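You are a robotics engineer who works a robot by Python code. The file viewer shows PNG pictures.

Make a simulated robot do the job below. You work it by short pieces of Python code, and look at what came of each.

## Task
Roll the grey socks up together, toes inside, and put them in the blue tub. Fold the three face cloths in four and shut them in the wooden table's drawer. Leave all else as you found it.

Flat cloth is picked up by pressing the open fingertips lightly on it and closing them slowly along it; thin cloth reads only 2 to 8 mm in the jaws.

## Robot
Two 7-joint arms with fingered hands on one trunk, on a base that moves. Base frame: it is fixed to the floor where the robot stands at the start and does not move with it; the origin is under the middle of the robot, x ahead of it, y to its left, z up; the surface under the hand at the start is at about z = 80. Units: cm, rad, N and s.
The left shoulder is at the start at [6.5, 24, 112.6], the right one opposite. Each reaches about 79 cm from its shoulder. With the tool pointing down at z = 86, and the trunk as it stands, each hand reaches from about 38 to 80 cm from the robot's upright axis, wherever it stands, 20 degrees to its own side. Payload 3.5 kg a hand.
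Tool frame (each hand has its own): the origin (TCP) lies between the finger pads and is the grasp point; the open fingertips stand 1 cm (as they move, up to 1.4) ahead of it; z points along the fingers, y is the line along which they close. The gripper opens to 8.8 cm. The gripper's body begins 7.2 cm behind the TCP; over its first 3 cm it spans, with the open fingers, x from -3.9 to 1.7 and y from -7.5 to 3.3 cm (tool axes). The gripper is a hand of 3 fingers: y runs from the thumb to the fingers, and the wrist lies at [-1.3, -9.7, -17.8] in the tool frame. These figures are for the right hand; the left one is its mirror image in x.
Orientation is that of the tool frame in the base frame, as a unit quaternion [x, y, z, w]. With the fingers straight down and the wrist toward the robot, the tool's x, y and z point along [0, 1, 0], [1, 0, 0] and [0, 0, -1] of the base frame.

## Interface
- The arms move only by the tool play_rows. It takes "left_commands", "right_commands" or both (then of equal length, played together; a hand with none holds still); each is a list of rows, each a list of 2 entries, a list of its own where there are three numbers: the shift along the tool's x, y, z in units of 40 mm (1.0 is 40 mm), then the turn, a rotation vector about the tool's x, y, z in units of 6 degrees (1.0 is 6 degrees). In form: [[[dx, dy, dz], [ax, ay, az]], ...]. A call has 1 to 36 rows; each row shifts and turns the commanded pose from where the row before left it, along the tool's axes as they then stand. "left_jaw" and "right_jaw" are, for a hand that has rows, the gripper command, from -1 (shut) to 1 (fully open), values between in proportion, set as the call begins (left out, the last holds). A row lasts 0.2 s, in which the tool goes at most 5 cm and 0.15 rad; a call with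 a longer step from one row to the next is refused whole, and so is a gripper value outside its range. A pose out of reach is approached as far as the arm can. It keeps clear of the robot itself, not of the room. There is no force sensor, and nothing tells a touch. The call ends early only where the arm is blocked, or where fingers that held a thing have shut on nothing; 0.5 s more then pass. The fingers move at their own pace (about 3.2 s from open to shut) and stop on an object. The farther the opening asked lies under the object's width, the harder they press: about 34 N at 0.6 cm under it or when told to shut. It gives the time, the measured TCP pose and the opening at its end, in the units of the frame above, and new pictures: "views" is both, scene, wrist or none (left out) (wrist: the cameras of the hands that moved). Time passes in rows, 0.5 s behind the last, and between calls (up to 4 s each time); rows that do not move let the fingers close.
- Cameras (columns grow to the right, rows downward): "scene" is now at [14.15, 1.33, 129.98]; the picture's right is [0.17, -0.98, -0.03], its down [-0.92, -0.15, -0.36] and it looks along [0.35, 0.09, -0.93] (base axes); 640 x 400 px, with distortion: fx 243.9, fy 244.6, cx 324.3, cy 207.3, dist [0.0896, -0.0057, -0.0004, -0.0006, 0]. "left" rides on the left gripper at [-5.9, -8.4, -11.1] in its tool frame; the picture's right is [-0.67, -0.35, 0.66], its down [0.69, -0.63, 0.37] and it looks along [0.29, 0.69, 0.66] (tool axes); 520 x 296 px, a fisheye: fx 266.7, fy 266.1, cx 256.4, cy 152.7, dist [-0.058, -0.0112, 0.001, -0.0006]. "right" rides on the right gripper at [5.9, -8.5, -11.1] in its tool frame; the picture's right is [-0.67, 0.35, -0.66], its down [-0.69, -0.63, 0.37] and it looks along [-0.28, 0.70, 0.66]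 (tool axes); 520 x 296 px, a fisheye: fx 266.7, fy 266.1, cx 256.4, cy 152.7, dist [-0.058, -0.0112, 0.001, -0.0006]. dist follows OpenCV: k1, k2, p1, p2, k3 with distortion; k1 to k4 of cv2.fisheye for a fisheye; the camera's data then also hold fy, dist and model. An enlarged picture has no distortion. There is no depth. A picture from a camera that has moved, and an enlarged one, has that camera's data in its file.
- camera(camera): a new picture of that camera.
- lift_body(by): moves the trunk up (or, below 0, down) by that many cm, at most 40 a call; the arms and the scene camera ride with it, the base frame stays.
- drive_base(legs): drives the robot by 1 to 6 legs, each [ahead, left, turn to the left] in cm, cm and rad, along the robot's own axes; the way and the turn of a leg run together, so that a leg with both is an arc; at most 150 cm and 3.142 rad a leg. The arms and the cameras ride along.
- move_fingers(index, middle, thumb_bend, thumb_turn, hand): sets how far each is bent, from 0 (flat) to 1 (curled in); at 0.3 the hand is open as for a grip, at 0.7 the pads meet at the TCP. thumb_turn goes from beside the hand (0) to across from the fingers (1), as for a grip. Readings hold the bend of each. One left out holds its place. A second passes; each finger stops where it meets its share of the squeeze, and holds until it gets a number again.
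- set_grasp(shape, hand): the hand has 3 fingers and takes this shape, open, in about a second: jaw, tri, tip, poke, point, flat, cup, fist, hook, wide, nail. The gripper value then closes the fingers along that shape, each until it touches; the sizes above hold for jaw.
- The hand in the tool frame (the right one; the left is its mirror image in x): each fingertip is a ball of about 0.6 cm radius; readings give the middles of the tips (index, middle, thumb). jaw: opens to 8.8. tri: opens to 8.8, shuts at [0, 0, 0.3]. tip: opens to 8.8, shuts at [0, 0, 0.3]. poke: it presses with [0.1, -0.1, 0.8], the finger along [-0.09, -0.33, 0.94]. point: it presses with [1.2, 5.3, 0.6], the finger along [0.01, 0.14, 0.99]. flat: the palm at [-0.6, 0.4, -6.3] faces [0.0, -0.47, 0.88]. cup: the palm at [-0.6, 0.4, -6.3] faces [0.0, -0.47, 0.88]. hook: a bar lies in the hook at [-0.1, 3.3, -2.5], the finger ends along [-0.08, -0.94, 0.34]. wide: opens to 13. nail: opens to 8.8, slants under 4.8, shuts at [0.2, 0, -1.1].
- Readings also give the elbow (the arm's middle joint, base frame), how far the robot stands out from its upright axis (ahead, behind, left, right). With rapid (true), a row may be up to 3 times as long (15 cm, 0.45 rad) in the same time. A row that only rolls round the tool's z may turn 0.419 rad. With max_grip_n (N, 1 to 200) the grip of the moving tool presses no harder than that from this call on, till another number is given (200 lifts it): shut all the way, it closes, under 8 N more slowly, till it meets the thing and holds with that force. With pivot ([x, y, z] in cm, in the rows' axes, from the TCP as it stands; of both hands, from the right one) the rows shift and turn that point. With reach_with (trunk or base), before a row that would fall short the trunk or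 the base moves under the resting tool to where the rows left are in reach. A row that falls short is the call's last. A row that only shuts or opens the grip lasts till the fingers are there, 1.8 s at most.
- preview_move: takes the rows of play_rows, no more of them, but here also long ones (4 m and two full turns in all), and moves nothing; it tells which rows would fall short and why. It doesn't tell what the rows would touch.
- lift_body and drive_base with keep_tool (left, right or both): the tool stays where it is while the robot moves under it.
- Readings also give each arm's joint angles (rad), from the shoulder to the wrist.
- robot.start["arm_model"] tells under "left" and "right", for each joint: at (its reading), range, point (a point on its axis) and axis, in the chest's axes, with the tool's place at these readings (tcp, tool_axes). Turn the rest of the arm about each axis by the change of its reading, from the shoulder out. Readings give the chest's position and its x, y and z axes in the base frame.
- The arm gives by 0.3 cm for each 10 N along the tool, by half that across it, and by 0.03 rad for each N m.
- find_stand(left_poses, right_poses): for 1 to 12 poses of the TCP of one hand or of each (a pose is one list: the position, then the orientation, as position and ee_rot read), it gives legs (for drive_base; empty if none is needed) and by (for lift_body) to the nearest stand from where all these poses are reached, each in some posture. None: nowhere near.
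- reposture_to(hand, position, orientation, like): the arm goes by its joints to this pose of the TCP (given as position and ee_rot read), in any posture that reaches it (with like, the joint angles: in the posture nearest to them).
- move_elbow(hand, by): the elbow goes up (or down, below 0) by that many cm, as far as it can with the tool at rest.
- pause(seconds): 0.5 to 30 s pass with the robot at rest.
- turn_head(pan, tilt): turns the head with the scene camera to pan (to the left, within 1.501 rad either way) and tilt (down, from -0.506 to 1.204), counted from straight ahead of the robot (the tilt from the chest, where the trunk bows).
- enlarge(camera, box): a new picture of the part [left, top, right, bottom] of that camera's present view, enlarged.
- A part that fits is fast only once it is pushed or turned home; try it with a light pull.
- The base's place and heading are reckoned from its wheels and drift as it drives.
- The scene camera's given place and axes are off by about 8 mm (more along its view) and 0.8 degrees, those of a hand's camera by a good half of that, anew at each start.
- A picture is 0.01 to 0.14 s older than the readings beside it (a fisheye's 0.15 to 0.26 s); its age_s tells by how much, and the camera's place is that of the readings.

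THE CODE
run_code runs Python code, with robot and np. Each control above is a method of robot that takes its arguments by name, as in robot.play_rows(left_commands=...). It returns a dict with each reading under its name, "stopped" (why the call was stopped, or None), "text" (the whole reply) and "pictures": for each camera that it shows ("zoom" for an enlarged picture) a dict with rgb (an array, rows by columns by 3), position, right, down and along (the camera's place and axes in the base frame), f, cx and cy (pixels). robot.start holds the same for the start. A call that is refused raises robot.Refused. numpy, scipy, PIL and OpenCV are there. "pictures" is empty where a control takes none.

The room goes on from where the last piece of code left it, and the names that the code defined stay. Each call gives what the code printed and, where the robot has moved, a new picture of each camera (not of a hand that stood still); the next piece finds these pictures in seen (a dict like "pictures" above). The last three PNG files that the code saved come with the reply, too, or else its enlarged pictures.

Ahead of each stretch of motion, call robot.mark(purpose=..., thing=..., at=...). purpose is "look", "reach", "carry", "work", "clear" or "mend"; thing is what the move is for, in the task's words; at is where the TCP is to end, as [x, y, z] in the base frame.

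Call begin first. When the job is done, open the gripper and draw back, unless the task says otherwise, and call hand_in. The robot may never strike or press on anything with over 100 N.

Request:
begin()

```text
The code runs in /workdir/runs/start0.
clock: 0.0
left_position: [45.23, 27.57, 89.46]
left_ee_rot: [0.707, 0.707, -0.001, -0.001]
left_grip_width: 8.76
left_shape: jaw
left_bend: [0.3, 0.3, 0.3, 0.97]
left_fingertips: [[-0.45, 4.94, 0.18], [0.86, 5.02, 0.27], [0.03, -4.99, 0.1]]
left_joint angles: [0.389, 0.73, -0.049, 2.288, 1.295, -2.117, 1.3]
left_elbow: [16.3, 43.0, 91.2]
right_position: [43.1, -11.77, 101.04]
right_ee_rot: [0.706, 0.708, 0.0, 0.0]
right_grip_width: 8.76
right_shape: jaw
right_bend: [0.3, 0.3, 0.3, 0.97]
right_fingertips: [[0.49, 4.89, 0.14], [-0.89, 4.94, 0.26], [-0.02, -5.03, 0.06]]
right_joint angles: [2.302, 1.124, -1.93, 2.37, -2.318, 1.319, -1.684]
right_elbow: [28.0, -38.2, 132.0]
trunk travel left (down, up): [-20.9, 24.6]
robot x, y, heading: [-0.21, 0.08, -0.002]
stands out: [52.0, 23.0, 51.0, 46.0]
chest position: [2.14, 0.05, 113.1]
chest axes: [[0.9867, -0.0001, -0.1624], [0.0, 1.0, -0.0005], [0.1624, 0.0005, 0.9867]]
head pan, tilt: [0.176, 1.042]
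at 0 s; pictures: scene, right, left
```

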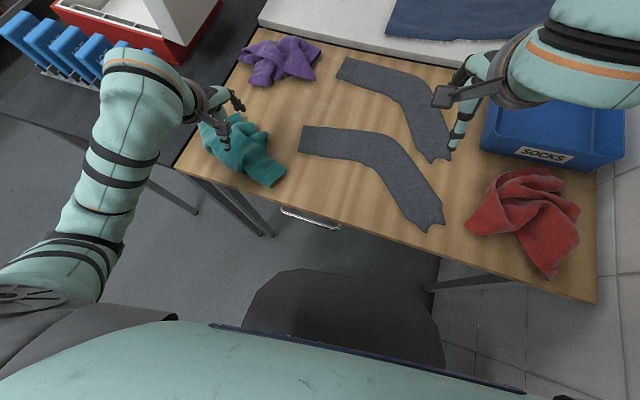

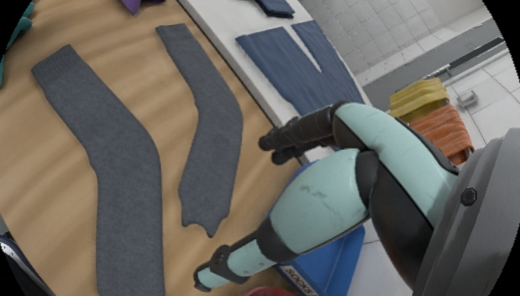

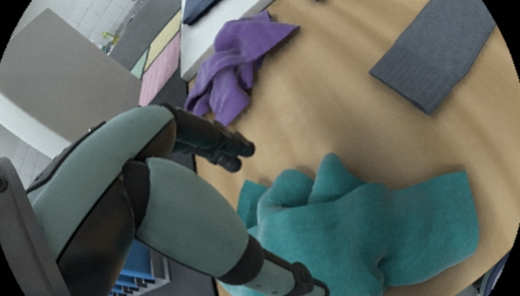

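```python
import numpy as np, cv2, json
from PIL import Image
print(robot.start.keys())
for k,v in robot.start.items():
    if k not in ('pictures','text'): print(k, v)
for k,v in robot.start['pictures'].items():
    print(k, {a:(b if a!='rgb' else b.shape) for a,b in v.items()})
r=robot.enlarge(camera='scene', box=[160,0,400,250])
r=robot.enlarge(camera='scene', box=[400,60,640,320])
r=robot.enlarge(camera='scene', box=[240,160,400,260])
print(r['text'])
print({a:(b if a!='rgb' else b.shape) for a,b in r['pictures']['zoom'].items()})
```

```text
dict_keys(['stopped', 'text', 'clock', 'left_position', 'left_ee_rot', 'left_grip_width', 'left_shape', 'left_bend', 'left_fingertips', 'left_joint angles', 'left_elbow', 'right_position', 'right_ee_rot', 'right_grip_width', 'right_shape', 'right_bend', 'right_fingertips', 'right_joint angles', 'right_elbow', 'trunk travel left (down, up)', 'robot x, y, heading', 'stands out', 'chest position', 'chest axes', 'head pan, tilt', 'pictures', 'arm_model'])
stopped None
clock 0.0
left_position [45.23, 27.57, 89.46]
left_ee_rot [0.707, 0.707, -0.001, -0.001]
left_grip_width 8.76
left_shape jaw
left_bend [0.3, 0.3, 0.3, 0.97]
left_fingertips [[-0.45, 4.94, 0.18], [0.86, 5.02, 0.27], [0.03, -4.99, 0.1]]
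left_joint angles [0.389, 0.73, -0.049, 2.288, 1.295, -2.117, 1.3]
left_elbow [16.3, 43.0, 91.2]
right_position [43.1, -11.77, 101.04]
right_ee_rot [0.706, 0.708, 0.0, 0.0]
right_grip_width 8.76
right_shape jaw
right_bend [0.3, 0.3, 0.3, 0.97]
right_fingertips [[0.49, 4.89, 0.14], [-0.89, 4.94, 0.26], [-0.02, -5.03, 0.06]]
right_joint angles [2.302, 1.124, -1.93, 2.37, -2.318, 1.319, -1.684]
right_elbow [28.0, -38.2, 132.0]
trunk travel left (down, up) [-20.9, 24.6]
robot x, y, heading [-0.21, 0.08, -0.002]
stands out [52.0, 23.0, 51.0, 46.0]
chest position [2.14, 0.05, 113.1]
chest axes [[0.9867, -0.0001, -0.1624], [0.0, 1.0, -0.0005], [0.1624, 0.0005, 0.9867]]
head pan, tilt [0.176, 1.042]
arm_model {'left': {'at': [0.38956, 0.7292, -0.04904, 2.28848, 1.29521, -2.11726, 1.30062], 'range': [[-1.15192, 2.96706], [-0.40143, 2.56563], [-2.56563, 2.56563], [0.03491, 2.51327], [-2.86234, 2.86234], [-2.86234, 2.86234], [-3.00197, 3.00197]], 'point': [[3.67, 17.25, 0.09], [4.42, 23.94, 0.24], [7.56, 29.78, -5.9], [17.56, 42.98, -19.26], [24.41, 39.19, -13.71], [33.61, 28.74, -0.14], [37.59, 28.75, -3.94]], 'axis': [[0.0009, -0.9552, -0.296], [0.9241, -0.1123, 0.3653], [-0.3471, -0.6465, 0.6794], [0.1144, -0.7482, -0.6535], [-0.473, 0.5375, -0.6981], [-0.9375, -0.2317, -0.2596], [-0.7242, -0.001, 0.6896]], 'slides': [False, False, False, False, False, False, False], 'tcp': [46.07, 27.49, -16.11], 'tool_axes': [[-0.0008, 1.0, 0.0006], [0.9866, 0.0007, 0.1633], [0.1633, 0.0008, -0.9866]]}, 'right': {'at': [2.30174, 1.12452, -1.93086, 2.37103, -2.31727, 1.31877, -1.68494], 'range': [[-1.15192, 2.96706], [-0.40143, 2.56563], [-2.56563, 2.56563], [0.03491, 2.51327], [-2.86234, 2.86234], [-2.86234, 2.86234], [-3.00197, 3.00197]], 'point': [[3.67, -17.35, 0.07], [5.14, -23.11, 3.25],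 [9.69, -28.24, 9.13], [22.47, -38.29, 22.86], [26.48, -30.09, 19.92], [29.57, -13.16, 10.86], [33.56, -13.15, 7.08]], 'axis': [[-0.0008, -0.9555, 0.2951], [0.6695, -0.2197, -0.7096], [0.5037, -0.5677, 0.6511], [-0.4343, 0.4851, 0.759], [0.1587, 0.8706, -0.4656], [-0.2289, 0.0983, -0.9685], [0.7259, 0.002, -0.6878]], 'slides': [False, False, False, False, False, False, False], 'tcp': [42.07, -11.86, -5.07], 'tool_axes': [[-0.0025, 1.0, 0.0002], [0.9862, 0.0024, 0.1658], [0.1658, 0.0006, -0.9862]]}}
scene {'position': array([ 14.15,   1.33, 129.98]), 'right': array([ 0.1733, -0.9845, -0.0281]), 'down': array([-0.9209, -0.1519, -0.359 ]), 'along': array([ 0.3492,  0.0881, -0.9329]), 'f': 243.9, 'cx': 324.3, 'cy': 207.3, 'fy': 244.6, 'dist': array([ 0.0896, -0.0057, -0.0004, -0.0006,  0.    ]), 'model': 'radial', 'age_s': 0.076, 'rgb': (400, 640, 3)}
right {'position': array([ 34.68,  -5.96, 112.11]), 'right': array([ 0.3505, -0.6683,  0.6561]), 'down': array([-0.6277, -0.6876, -0.3651]), 'along': array([ 0.6952, -0.2839, -0.6605]), 'f': 266.7, 'cx': 256.4, 'cy': 152.7, 'fy': 266.1, 'dist': array([-0.058 , -0.0112,  0.001 , -0.0006]), 'model': 'fisheye', 'age_s': 0.226, 'rgb': (296, 520, 3)}
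left {'position': array([ 36.84,  21.63, 100.5 ]), 'right': array([-0.3495, -0.6707, -0.6541]), 'down': array([-0.631 ,  0.6846, -0.3649]), 'along': array([ 0.6926,  0.2852, -0.6625]), 'f': 266.7, 'cx': 256.4, 'cy': 152.7, 'fy': 266.1, 'dist': array([-0.058 , -0.0112,  0.001 , -0.0006]), 'model': 'fisheye', 'age_s': 0.164, 'rgb': (296, 520, 3)}
3.99 times; it has an f, cx and cy of its own
{'position': array([ 14.15,   1.33, 129.98]), 'right': array([ 0.1733, -0.9845, -0.0281]), 'down': array([-0.9209, -0.1519, -0.359 ]), 'along': array([ 0.3492,  0.0881, -0.9329]), 'f': 973.7, 'cx': 336.4, 'cy': 187.7, 'age_s': 0.076, 'rgb': (397, 640, 3)}
at 0 s; pictures: 002_zoom.png, 003_zoom.png, 004_zoom.png
```

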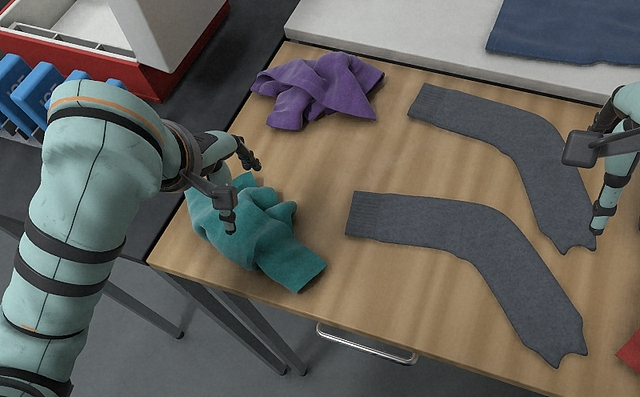

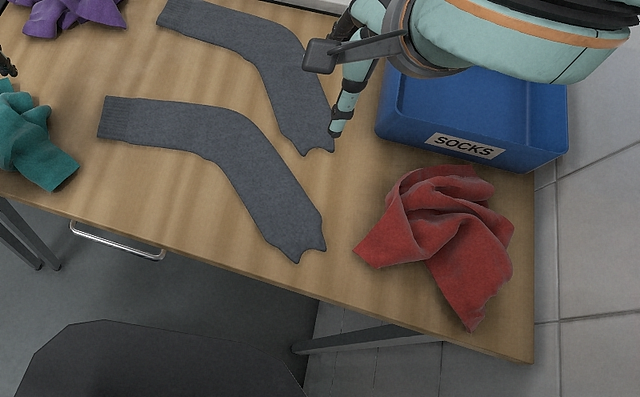

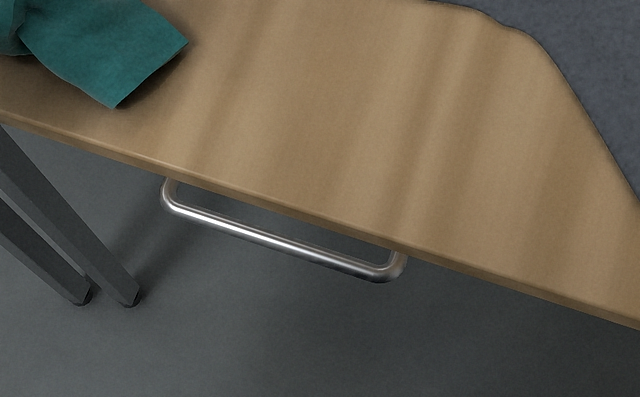

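```python
from scipy.spatial.transform import Rotation as Rot, Slerp
import os
np.set_printoptions(precision=2, suppress=True, linewidth=160)
def camR(p): 
    M=np.array([p['right'],p['down'],p['along']],float)
    u,s,vt=np.linalg.svd(M); return u@vt
def proj(p,P):
    P=np.atleast_2d(np.array(P,float)); c=(P-p['position'])@camR(p).T
    x=c[:,0]/c[:,2]; y=c[:,1]/c[:,2]
    m=p.get('model'); fy=p.get('fy',p['f'])
    if m=='radial':
        k1,k2,p1,p2,k3=p['dist']; r2=x*x+y*y; g=1+k1*r2+k2*r2**2+k3*r2**3
        xd=x*g+2*p1*x*y+p2*(r2+2*x*x); yd=y*g+p1*(r2+2*y*y)+2*p2*x*y
    elif m=='fisheye':
        k=p['dist']; rr=np.hypot(c[:,0],c[:,1])+1e-9; th=np.arctan2(rr,c[:,2])
        td=th*(1+k[0]*th**2+k[1]*th**4+k[2]*th**6+k[3]*th**8)
        xd=c[:,0]/rr*td; yd=c[:,1]/rr*td
    else: xd,yd=x,y
    out=np.stack([p['f']*xd+p['cx'], fy*yd+p['cy']],1)
    if m!='fisheye': out[c[:,2]<=0]=-1e4
    else: out[th>1.35]=-1e4
    if m=='radial': out[r2>4.5]=-1e4
    return out
def ray(p,uv):
    uv=np.atleast_2d(np.array(uv,float)); fy=p.get('fy',p['f']); m=p.get('model')
    K=np.array([[p['f'],0,p['cx']],[0,fy,p['cy']],[0,0,1]])
    if m=='radial':
        n=cv2.undistortPointsIter(uv[:,None,:],K,np.array(p['dist']),None,None,(3,100,1e-9))[:,0]
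    elif m=='fisheye':
        n=cv2.fisheye.undistortPoints(uv[:,None,:].copy(),K,np.array(p['dist']))[:,0]
    else: n=(uv-[p['cx'],p['cy']])/[p['f'],fy]
    d=np.c_[n,np.ones(len(n))]@camR(p); return d/np.linalg.norm(d,axis=1)[:,None]
def onz(p,uv,z):
    d=ray(p,uv); t=(z-p['position'][2])/d[:,2]; return p['position']+d*t[:,None]
def tri(obs):
    A=np.zeros((3,3)); b=np.zeros(3); L=[]
    for p,uv in obs:
        d=ray(p,uv)[0]; M=np.eye(3)-np.outer(d,d); A+=M; b+=M@p['position']; L.append((M,p['position']))
    X=np.linalg.solve(A,b); return X,[round(float(np.linalg.norm(M@(X-o))),2) for M,o in L]
def ortho(p,xr,yr,z,s=10,grid=5,name=None):
    xs=np.arange(xr[1],xr[0],-1/s); ys=np.arange(yr[1],yr[0],-1/s)
    X,Y=np.meshgrid(xs,ys,indexing='ij'); uv=proj(p,np.c_[X.ravel(),Y.ravel(),np.full(X.size,z)]).astype(np.float32)
    im=cv2.remap(np.ascontiguousarray(p['rgb']),uv[:,0].reshape(X.shape),uv[:,1].reshape(X.shape),cv2.INTER_CUBIC)
    raw=im.copy()
    if grid:
        ov=im.copy()
        for x in range(int(np.ceil(xr[0]/grid)*grid),int(xr[1])+1,grid):
            r=int((xr[1]-x)*s); cv2.line(ov,(0,r),(im.shape[1],r),(255,255,255),1)
        for y in range(int(np.ceil(yr[0]/grid)*grid),int(yr[1])+1,grid):
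            c=int((yr[1]-y)*s); cv2.line(ov,(c,0),(c,im.shape[0]),(255,255,255),1)
        im=cv2.addWeighted(im,0.78,ov,0.22,0)
        for x in range(int(np.ceil(xr[0]/grid)*grid),int(xr[1])+1,grid):
            r=int((xr[1]-x)*s); cv2.putText(im,str(x),(2,r-2),0,0.4,(255,255,0),1)
        for y in range(int(np.ceil(yr[0]/grid)*grid),int(yr[1])+1,grid):
            c=int((yr[1]-y)*s); cv2.putText(im,str(y),(c+2,12),0,0.4,(255,255,0),1)
    if name: Image.fromarray(im).save(name)
    return im if grid else raw
S0=robot.start['pictures']
ortho(S0['scene'],(20,85),(-60,50),80,s=10,name='o1.png')
ortho(S0['right'],(20,85),(-60,50),80,s=10,name='o2.png')
ortho(S0['left'],(20,85),(-60,50),80,s=10,name='o3.png');
```

```text
at 0 s; pictures: o1.png, o2.png, o3.png
```

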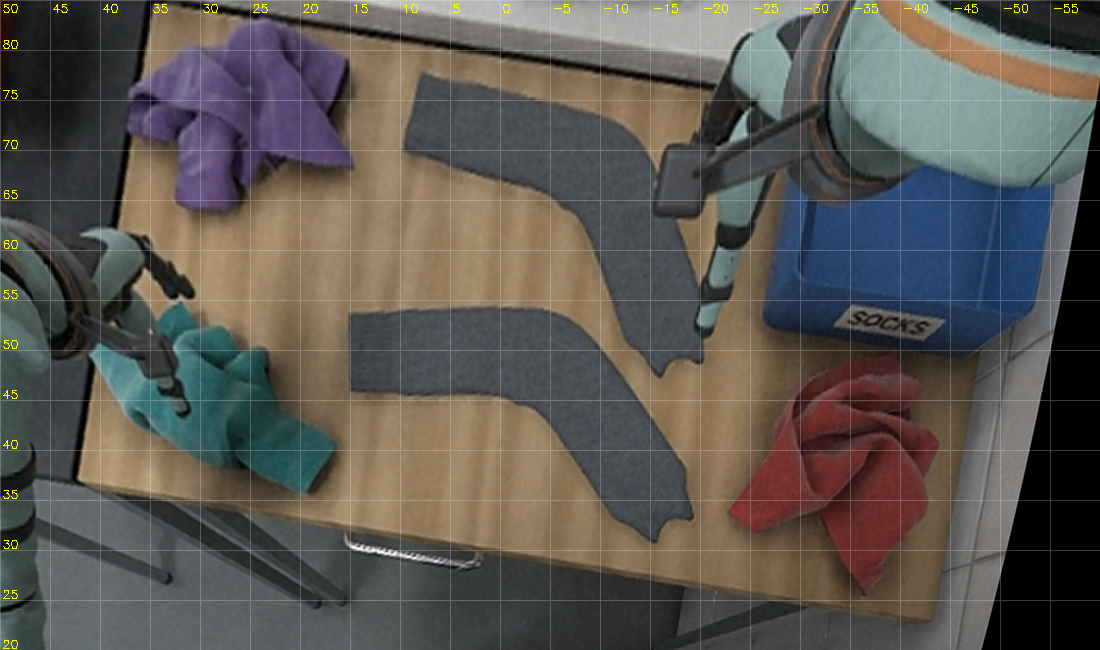

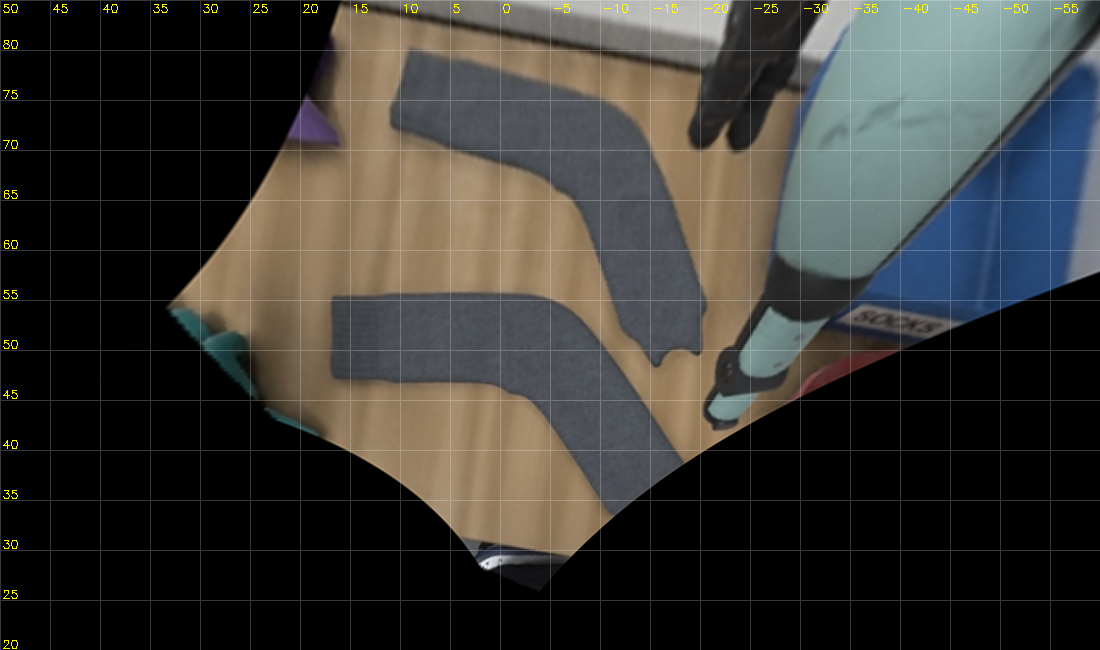

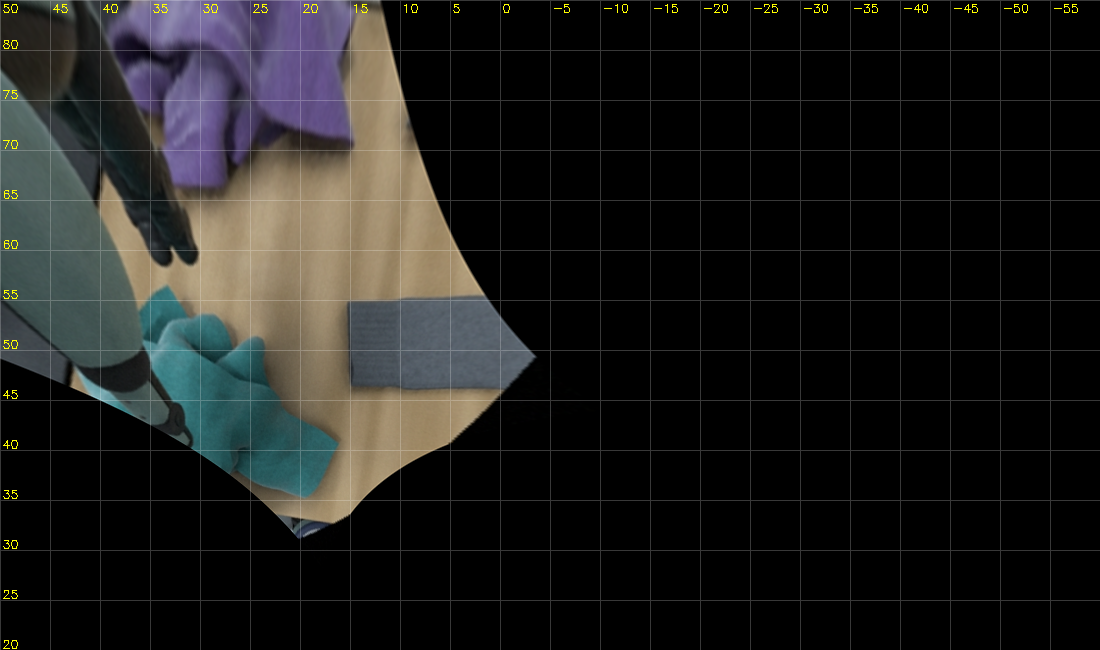

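```python
def zoom(cam,box):
    return robot.enlarge(camera=cam,box=[int(b) for b in box])['pictures']['zoom']
Zs=zoom('scene',[280,40,470,240])
Zr=zoom('right',[10,0,290,296])
Zl=zoom('left',[270,0,520,296])
for z in (Zs,Zr,Zl): print(z['rgb'].shape,z['f'])
```

```text
(397, 640, 3) 502.3
(520, 520, 3) 121.2
(520, 520, 3) 121.2
at 0 s; pictures: 005_zoom.png, 006_zoom.png, 007_zoom.png
```

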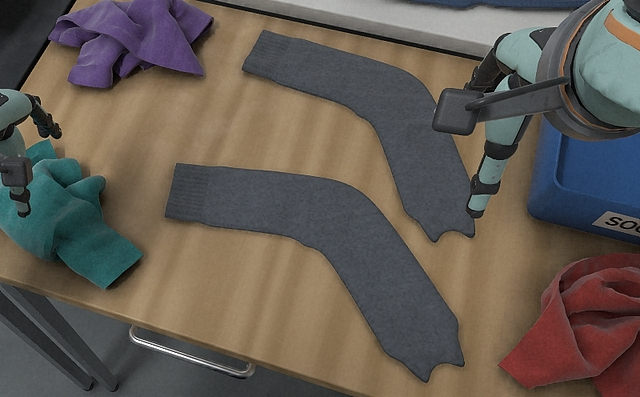

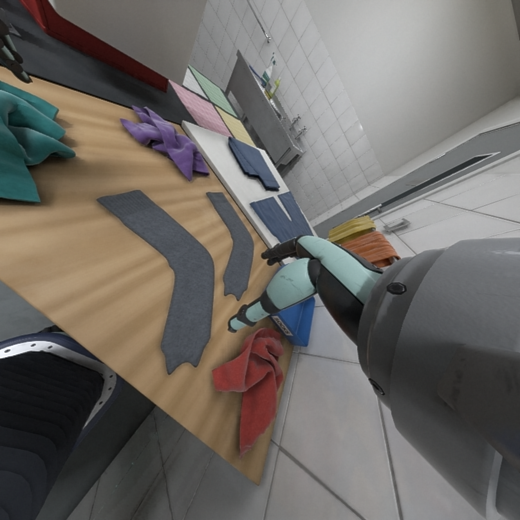

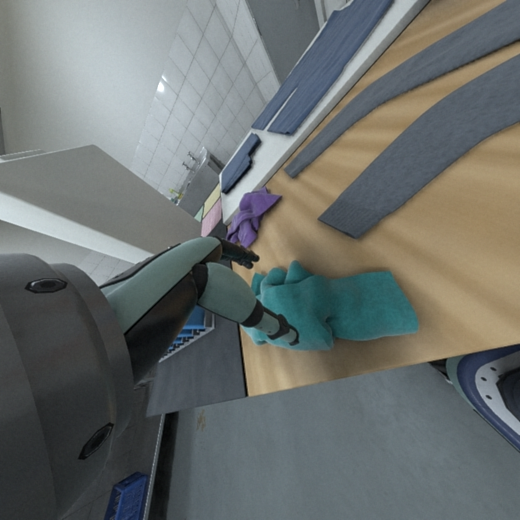

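```python
pts={'A1':[(Zs,(177,163)),(Zr,(138,189)),(Zl,(318,219))],
'A2':[(Zs,(165,216)),(Zr,(96,199)),(Zl,(358,239))],
'B1':[(Zs,(263,30)),(Zr,(222,192)),(Zl,(283,170))],
'B2':[(Zs,(242,69)),(Zr,(206,193)),(Zl,(293,178))],
'At1':[(Zs,(426,382)),(Zr,(168,374))],
'At2':[(Zs,(464,366)),(Zr,(197,367))],
'TL':[(S0['scene'],(173,167)),(Zl,(247,397))],
'TR':[(S0['scene'],(597,303)),(Zr,(260,485))]}
for k,o in pts.items():
    print(k,tri(o), tri(o[1:]) if len(o)==3 else '')
def tipsworld(r,h):
    R=Rot.from_quat(r[h+'_ee_rot']).as_matrix(); return np.array(r[h+'_position'])+np.array(r[h+'_fingertips'])@R.T
for h in ('left','right'):
    T=tipsworld(robot.start,h); print(h,T,proj(Zs,T))
def show(p,pts,name,scale=2,box=None):
    im=np.ascontiguousarray(p['rgb']); im=cv2.resize(im,None,fx=scale,fy=scale,interpolation=cv2.INTER_CUBIC)
    if pts is not None and len(pts):
        for u in proj(p,pts): cv2.circle(im,(int((u[0]+.5)*scale),int((u[1]+.5)*scale)),3,(255,255,0),1)
    if box: im=im[box[1]*scale:box[3]*scale,box[0]*scale:box[2]*scale]
    Image.fromarray(im).save(name)
T=np.r_[tipsworld(robot.start,'left'),tipsworld(robot.start,'right')]
show(Zs,T,'a.png'); show(S0['right'],T,'b.png'); show(S0['left'],T,'c.png')
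```

```text
A1 (array([53.68, 15.38, 81.07]), [0.9, 0.87, 0.16]) (array([53.84, 15.65, 81.45]), [0.43, 0.43])
A2 (array([45.93, 15.11, 81.2 ]), [0.81, 0.97, 0.23]) (array([46.05, 15.34, 81.71]), [0.55, 0.55])
B1 (array([77.67,  8.21, 80.97]), [0.96, 0.68, 0.35]) (array([78.34,  8.42, 81.08]), [0.21, 0.21])
B2 (array([70.01,  9.76, 81.12]), [0.9, 0.81, 0.17]) (array([70.55,  9.9 , 81.26]), [0.35, 0.35])
At1 (array([ 31.06, -15.66,  78.9 ]), [0.28, 0.28]) 
At2 (array([ 33.62, -19.92,  78.42]), [0.06, 0.06]) 
TL (array([36.79, 41.8 , 81.6 ]), [0.78, 0.78]) 
TR (array([ 23.28, -43.6 ,  79.74]), [0.12, 0.12]) 
left [[50.17 27.12 89.27]
 [50.25 28.43 89.18]
 [40.24 27.6  89.37]] [[ 48.44 116.27]
 [ 37.12 114.91]
 [ 13.82 193.01]]
right [[ 47.99 -11.27 100.9 ]
 [ 48.04 -12.65 100.78]
 [ 38.07 -11.8  100.98]] [[472.94  80.2 ]
 [491.07  82.96]
 [481.98 188.79]]
at 0 s; pictures: a.png, b.png, c.png
```

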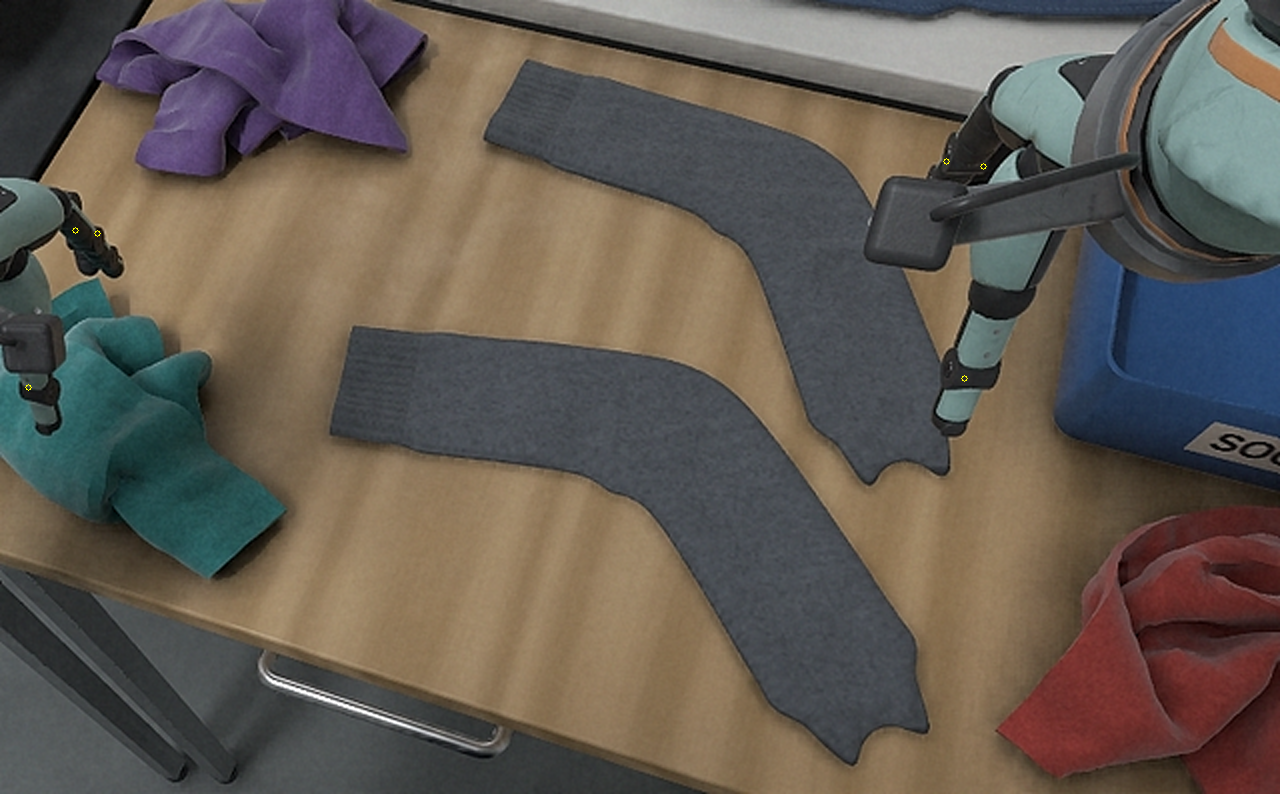

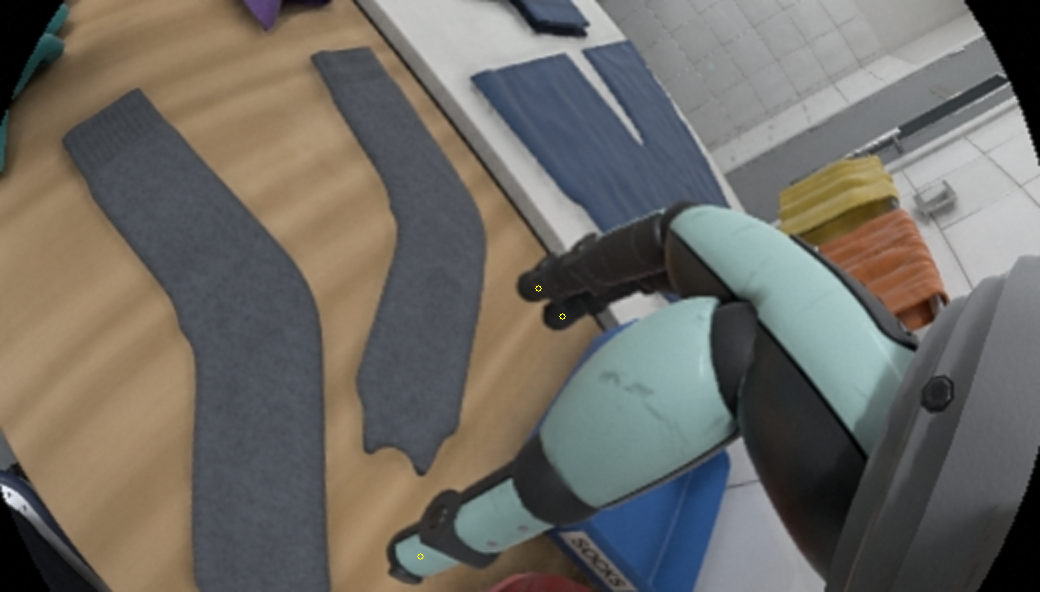

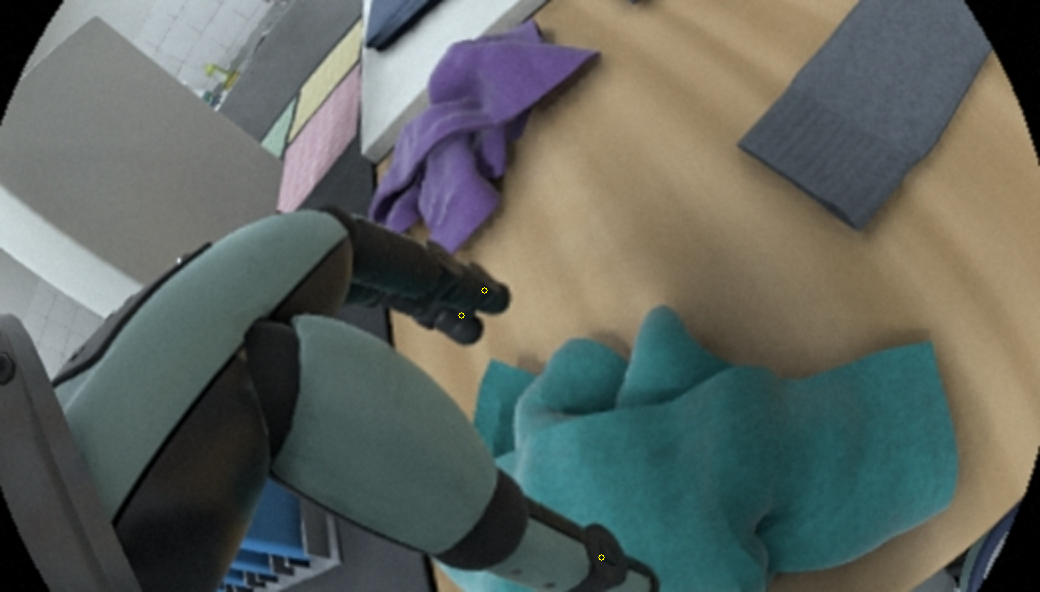

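```python
Z1=zoom('scene',[195,75,275,165])
Z2=zoom('scene',[420,60,500,165])
print(Z1['f'],Z2['f'])
Z3=zoom('left',[200,110,380,296])
Z4=zoom('right',[160,110,340,296])
print(Z3['f'],Z4['f'],Z3['rgb'].shape)
def marks(p,pts,r=3):
    im=np.ascontiguousarray(p['rgb']).copy()
    if pts is not None and len(pts):
        for u in proj(p,pts): cv2.circle(im,(int(round(u[0])),int(round(u[1]))),r,(255,255,0),1)
    return im
Image.fromarray(np.hstack([marks(Z1,T),marks(Z2,T)])).save('a.png')
Image.fromarray(np.hstack([marks(Z3,T),marks(Z4,T)])).save('b.png')
```

```text
1110.2 961.4
601.7 630.0 (520, 520, 3)
at 0 s; pictures: a.png, b.png
```

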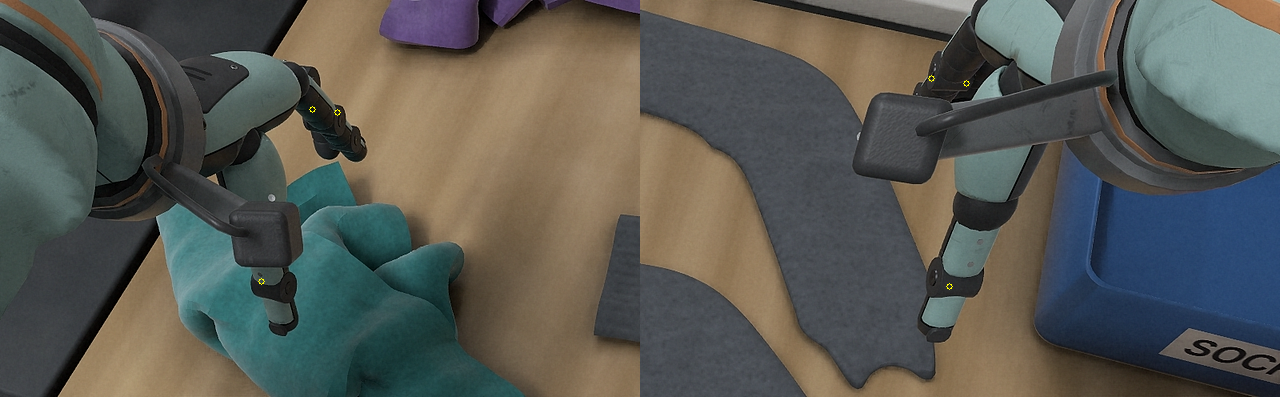

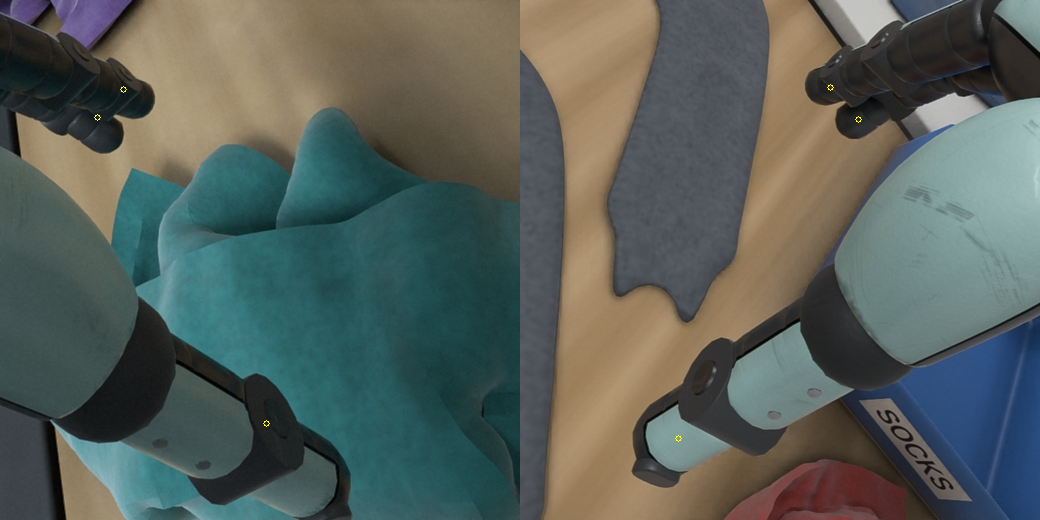

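```python
print(Z3['along'],S0['left']['along'],Zl['along'],Zl['cx'],Zl['cy'])
def crop(p,uv,half=20,out=200):
    # returns a virtual pinhole crop
    s=out/(2*half); x0=uv[0]-half; y0=uv[1]-half
    M=np.array([[s,0,-x0*s],[0,s,-y0*s]],float)
    im=cv2.warpAffine(np.ascontiguousarray(p['rgb']),M,(out,out),flags=cv2.INTER_CUBIC)
    return im,(x0,y0,s)
def tiles(items,name,cols=6,out=200):
    ims=[];meta=[]
    for lab,p,uv,half in items:
        im,m=crop(p,uv,half,out); im=im.copy()
        c=out//2
        for d in (1,-1):
            cv2.line(im,(c+d*6,c),(c+d*16,c),(255,255,0),1); cv2.line(im,(c,c+d*6),(c,c+d*16),(255,255,0),1)
        cv2.putText(im,lab,(3,14),0,0.45,(255,255,255),1); ims.append(im); meta.append((p,m))
    while len(ims)%cols: ims.append(np.zeros((out,out,3),np.uint8))
    Image.fromarray(np.vstack([np.hstack(ims[i:i+cols]) for i in range(0,len(ims),cols)])).save(name)
    return meta
items=[]
for k,o in pts.items():
    for p,uv in o: items.append((k+' '+str(uv),p,uv,10))
meta=tiles(items,'a.png')
```

```text
[ 0.69  0.29 -0.66] [ 0.69  0.29 -0.66] [ 0.69  0.29 -0.66] 259.8 259.8
at 0 s; pictures: a.png
```

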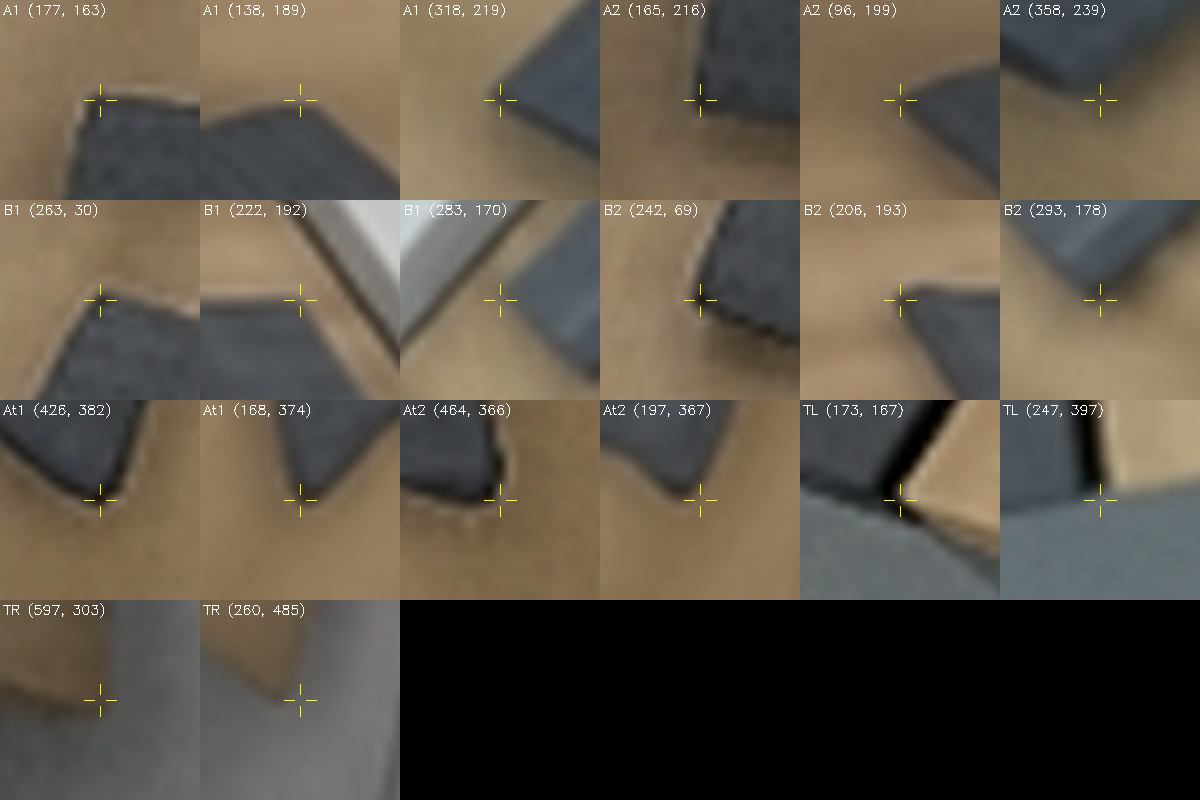

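```python
from scipy.optimize import least_squares
CAL={'scene':np.zeros(6),'left':np.zeros(6),'right':np.zeros(6)}
def fix(p,cam,c=None):
    if p.get('fixed'): p=p['orig']
    c=CAL[cam] if c is None else c
    R=camR(p); q=dict(p); q['orig']=p; q['fixed']=True; q['cam']=cam
    q['position']=np.array(p['position'])+c[:3]@R
    R2=Rot.from_rotvec(c[3:]).as_matrix()@R
    q['right'],q['down'],q['along']=R2
    return q
OBS=[] # (name, cam, pic, uv, sigma px)
def add(name,cam,p,uv,sig=1.0): OBS.append((name,cam,p['orig'] if p.get('fixed') else p,np.array(uv,float),sig))
for n,c,p,uv in [('A1','scene',Zs,(176.3,162.5)),('A1','right',Zr,(138.5,188.7)),('A1','left',Zl,(317.3,219)),
('A2','scene',Zs,(164.5,217)),('A2','right',Zr,(96,199)),('A2','left',Zl,(356,238.5)),
('B1','scene',Zs,(263,29.3)),('B1','right',Zr,(222,191.3)),('B1','left',Zl,(283.8,168.8)),
('B2','scene',Zs,(241.5,69.5)),('B2','right',Zr,(205.3,192.2)),('B2','left',Zl,(292.5,178)),
('At1','scene',Zs,(426.5,382.5)),('At1','right',Zr,(168.3,374.7)),('At2','scene',Zs,(464,366.3)),('At2','right',Zr,(195.8,367)),
('TL','scene',S0['scene'],(173.2,167)),('TL','left',Zl,(247.8,396)),('TR','scene',S0['scene'],(597.5,304)),('TR','right',Zr,(259,485.5))]:
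    add(n,c,p,uv,0.7)
KNOWN={}
for i,n in enumerate(['Li','Lm','Lt','Ri','Rm','Rt']): KNOWN[n]=T[i]
add('Li','scene',Z1,(355,150),3);add('Lm','scene',Z1,(328,148),3);add('Lt','scene',Z1,(283,323),4);add('Rt','scene',Z2,(295,328),4)
add('Li','left',Z3,(136,99),4);add('Lm','left',Z3,(105,134),4);add('Lt','left',Z3,(322,497),12)
add('Ri','right',Z4,(304,87),4);add('Rm','right',Z4,(335,120),4);add('Rt','right',Z4,(139,460),10)
ONTABLE={'A1':0.3,'A2':0.3,'B1':0.3,'B2':0.3,'At1':0.3,'At2':0.3,'TL':0,'TR':0}
def bundle(zt_prior=(80,2),verbose=True):
    names=sorted({o[0] for o in OBS}-set(KNOWN))
    X0=[]
    for n in names:
        oo=[(o[2],o[3]) for o in OBS if o[0]==n]
        X0.append(onz(oo[0][0],oo[0][1],80)[0] if n in ONTABLE else tri(oo)[0])
    cams=['scene','left','right']
    def res(v,parts=False):
        C={c:v[6*i:6*i+6] for i,c in enumerate(cams)}; zt=v[18]; X=dict(zip(names,v[19:].reshape(-1,3))); X.update(KNOWN)
        r=[(proj(fix(p,c,C[c]),X[n])[0]-uv)/s for n,c,p,uv,s in OBS]
        if parts: return r,X
        r=list(np.concatenate(r))
        for c in cams:
            k=1 if c=='scene' else 0.6
            r+=list(C[c][:3]/(0.8*k))+list(C[c][3:]/(0.014*k))
        r+=[(X[n][2]-zt-h)/0.15 for n,h in ONTABLE.items() if n in X]
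        r.append((zt-zt_prior[0])/zt_prior[1])
        return np.array(r)
    s=least_squares(res,np.r_[np.zeros(18),80,np.ravel(X0)],loss='soft_l1',f_scale=2)
    for i,c in enumerate(cams): CAL[c]=s.x[6*i:6*i+6].copy(); print(c,CAL[c][:3],np.degrees(CAL[c][3:]))
    cov=np.linalg.inv(s.jac.T@s.jac)
    print('zt',s.x[18],'+-',cov[18,18]**.5,'cost',s.cost)
    r,X=res(s.x,True)
    if verbose:
        for o,rr in zip(OBS,r): print(o[0],o[1],rr*o[4],end=' | ')
        print(); print({n:X[n].round(1).tolist() for n in names})
    return s.x[18],X
ZT,XX=bundle()
```

```text
scene [ 0.18 -1.28 -1.21] [-0.02  0.62 -0.24]
left [-0.4  -0.38  1.35] [-0.    0.11 -0.08]
right [ 0.14 -0.05  0.54] [ 0.13 -0.15  0.37]
zt 80.1825242034941 +- 0.34296509980539086 cost 11.59299294138907
A1 scene [-0.25  0.36] | A1 right [ 0.25 -0.08] | A1 left [-0.18 -0.41] | A2 scene [ 0.25 -0.42] | A2 right [-0.11  0.07] | A2 left [0.15 0.44] | B1 scene [0.04 0.15] | B1 right [0.19 0.07] | B1 left [-0.32  0.05] | B2 scene [ 0.03 -0.09] | B2 right [-0.12  0.04] | B2 left [0.12 0.1 ] | At1 scene [-0.02 -0.06] | At1 right [0.02 0.09] | At2 scene [-0.03 -0.08] | At2 right [0.03 0.13] | TL scene [ 0.02 -0.1 ] | TL left [0.02 0.04] | TR scene [-0.09  0.16] | TR right [ 0.14 -0.06] | Li scene [-1.63  1.95] | Lm scene [1.05 1.08] | Lt scene [-2.73 -3.06] | Rt scene [ 3.76 -1.21] | Li left [-0.03  1.8 ] | Lm left [ 2.26 -2.54] | Lt left [-15.85  -8.99] | Ri right [ 0.27 -0.46] | Rm right [-1.71  0.6 ] | Rt right [ 0.72 -5.13] | 
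{'A1': [55.3, 16.0, 80.5], 'A2': [47.3, 15.7, 80.5], 'At1': [31.7, -15.4, 80.5], 'At2': [34.0, -19.2, 80.5], 'B1': [79.7, 8.5, 80.5], 'B2': [71.8, 10.3, 80.5], 'TL': [38.5, 44.2, 80.2], 'TR': [23.9, -43.5, 80.2]}
at 0 s; pictures: none, as the robot has not moved
```

```python
import time
AM=robot.start['arm_model']
def rodr(a,t):
    K=np.array([[0,-a[2],a[1]],[a[2],0,-a[0]],[-a[1],a[0],0]]); return np.eye(3)+np.sin(t)*K+(1-np.cos(t))*K@K
MOD={}
for h in ('left','right'):
    m=AM[h]; ax=np.array(m['axis']); ax/=np.linalg.norm(ax,axis=1)[:,None]
    u,s,vt=np.linalg.svd(np.array(m['tool_axes']).T)
    MOD[h]=dict(at=np.array(m['at']),rng=np.array(m['range']),pt=np.array(m['point']),ax=ax,tcp=np.array(m['tcp']),R=u@vt)
def fk(h,q,full=False):
    m=MOD[h]; R=np.eye(3); t=np.zeros(3); P=[];A=[]
    for i in range(7):
        P.append(R@m['pt'][i]+t); A.append(R@m['ax'][i])
        Ri=rodr(m['ax'][i],q[i]-m['at'][i]); t=t+R@(m['pt'][i]-Ri@m['pt'][i]); R=R@Ri
    p=R@m['tcp']+t; Rt=R@m['R']
    return (p,Rt,np.array(P),np.array(A)) if full else (p,Rt)
def chest(r): return np.array(r['chest position']),np.array(r['chest axes']).T
def ik(h,p,R,q0,ch,it=60,pull=None):
    c,C=ch; pc=C.T@(np.array(p)-c); Rc=C.T@R; q=np.array(q0,float); lo,hi=MOD[h]['rng'].T
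    for k in range(it):
        pp,RR,P,A=fk(h,q,True); e=np.r_[(pc-pp)/20,Rot.from_matrix(Rc@RR.T).as_rotvec()]
        J=np.r_[np.cross(A,pp-P).T/20,A.T]
        if np.linalg.norm(e)<1e-3 and (k>12 or pull is None): break
        Ji=J.T@np.linalg.inv(J@J.T+2e-3*np.eye(6)); dq=Ji@e
        if pull is not None and k<it-10:
            g=(0.02/np.maximum(q-lo,0.05)**2-0.02/np.maximum(hi-q,0.05)**2); dq+=(np.eye(7)-np.linalg.pinv(J)@J)@np.clip(g,-.2,.2)*pull
        dq*=min(1,0.4/np.abs(dq).max()); q=np.clip(q+dq,lo+0.02,hi-0.02)
    return q,np.linalg.norm(e),min((q-lo).min(),(hi-q).min()),C@P[3]+c
# table frame
TL=XX['TL'][:2];TR=XX['TR'][:2]; TO=(TL+TR)/2; ev=(TL-TR)/np.linalg.norm(TL-TR); eu=np.array([ev[1],-ev[0]]); TH=np.arctan2(eu[1],eu[0])
print(TO,eu,TH)
def W(u,v,h=0): return np.r_[TO+u*eu+v*ev,ZT+h]
def Tb(P):
    P=np.array(P,float); d=P[...,:2]-TO; return np.stack([d@eu,d@ev,P[...,2]-ZT],-1)
def top(p,ur=(-8,55),vr=(-50,50),h=0.3,s=12,grid=5,name=None,pts=None):
    us=ur[1]-(np.arange(int((ur[1]-ur[0])*s)))/s; vs=vr[1]-(np.arange(int((vr[1]-vr[0])*s)))/s
    U,V=np.meshgrid(us,vs,indexing='ij'); P=np.c_[TO+U.reshape(-1,1)*eu+V.reshape(-1,1)*ev,np.full(U.size,ZT+h)]
    uv=proj(p,P).astype(np.float32)
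    im=cv2.remap(np.ascontiguousarray(p['rgb']),uv[:,0].reshape(U.shape),uv[:,1].reshape(U.shape),cv2.INTER_CUBIC)
    if grid:
        ov=im.copy(); ul=range(int(np.ceil(ur[0]/grid)*grid),int(ur[1])+1,grid); vl=range(int(np.ceil(vr[0]/grid)*grid),int(vr[1])+1,grid)
        for x in ul: r=int((ur[1]-x)*s); cv2.line(ov,(0,r),(im.shape[1],r),(255,255,255),1)
        for y in vl: c=int((vr[1]-y)*s); cv2.line(ov,(c,0),(c,im.shape[0]),(255,255,255),1)
        im=cv2.addWeighted(im,0.8,ov,0.2,0)
        for x in ul: cv2.putText(im,str(x),(2,int((ur[1]-x)*s)-2),0,0.4,(255,255,0),1)
        for y in vl: cv2.putText(im,str(y),(int((vr[1]-y)*s)+2,12),0,0.4,(255,255,0),1)
    if pts is not None:
        for a in pts: cv2.circle(im,(int((vr[1]-a[1])*s),int((ur[1]-a[0])*s)),3,(255,0,255),1)
    if name: Image.fromarray(im).save(name)
    return im
top(fix(S0['scene'],'scene'),name='a.png')
top(fix(Zs,'scene'),ur=(-3,53),vr=(-25,25),s=18,name='b.png')
print(Tb(np.r_[robot.start['robot x, y, heading'][:2],0]))
```

```text
[31.2   0.34] [ 0.99 -0.17] -0.1658788822556158
[-30.93  -5.44 -80.18]
at 0 s; pictures: a.png, b.png
```

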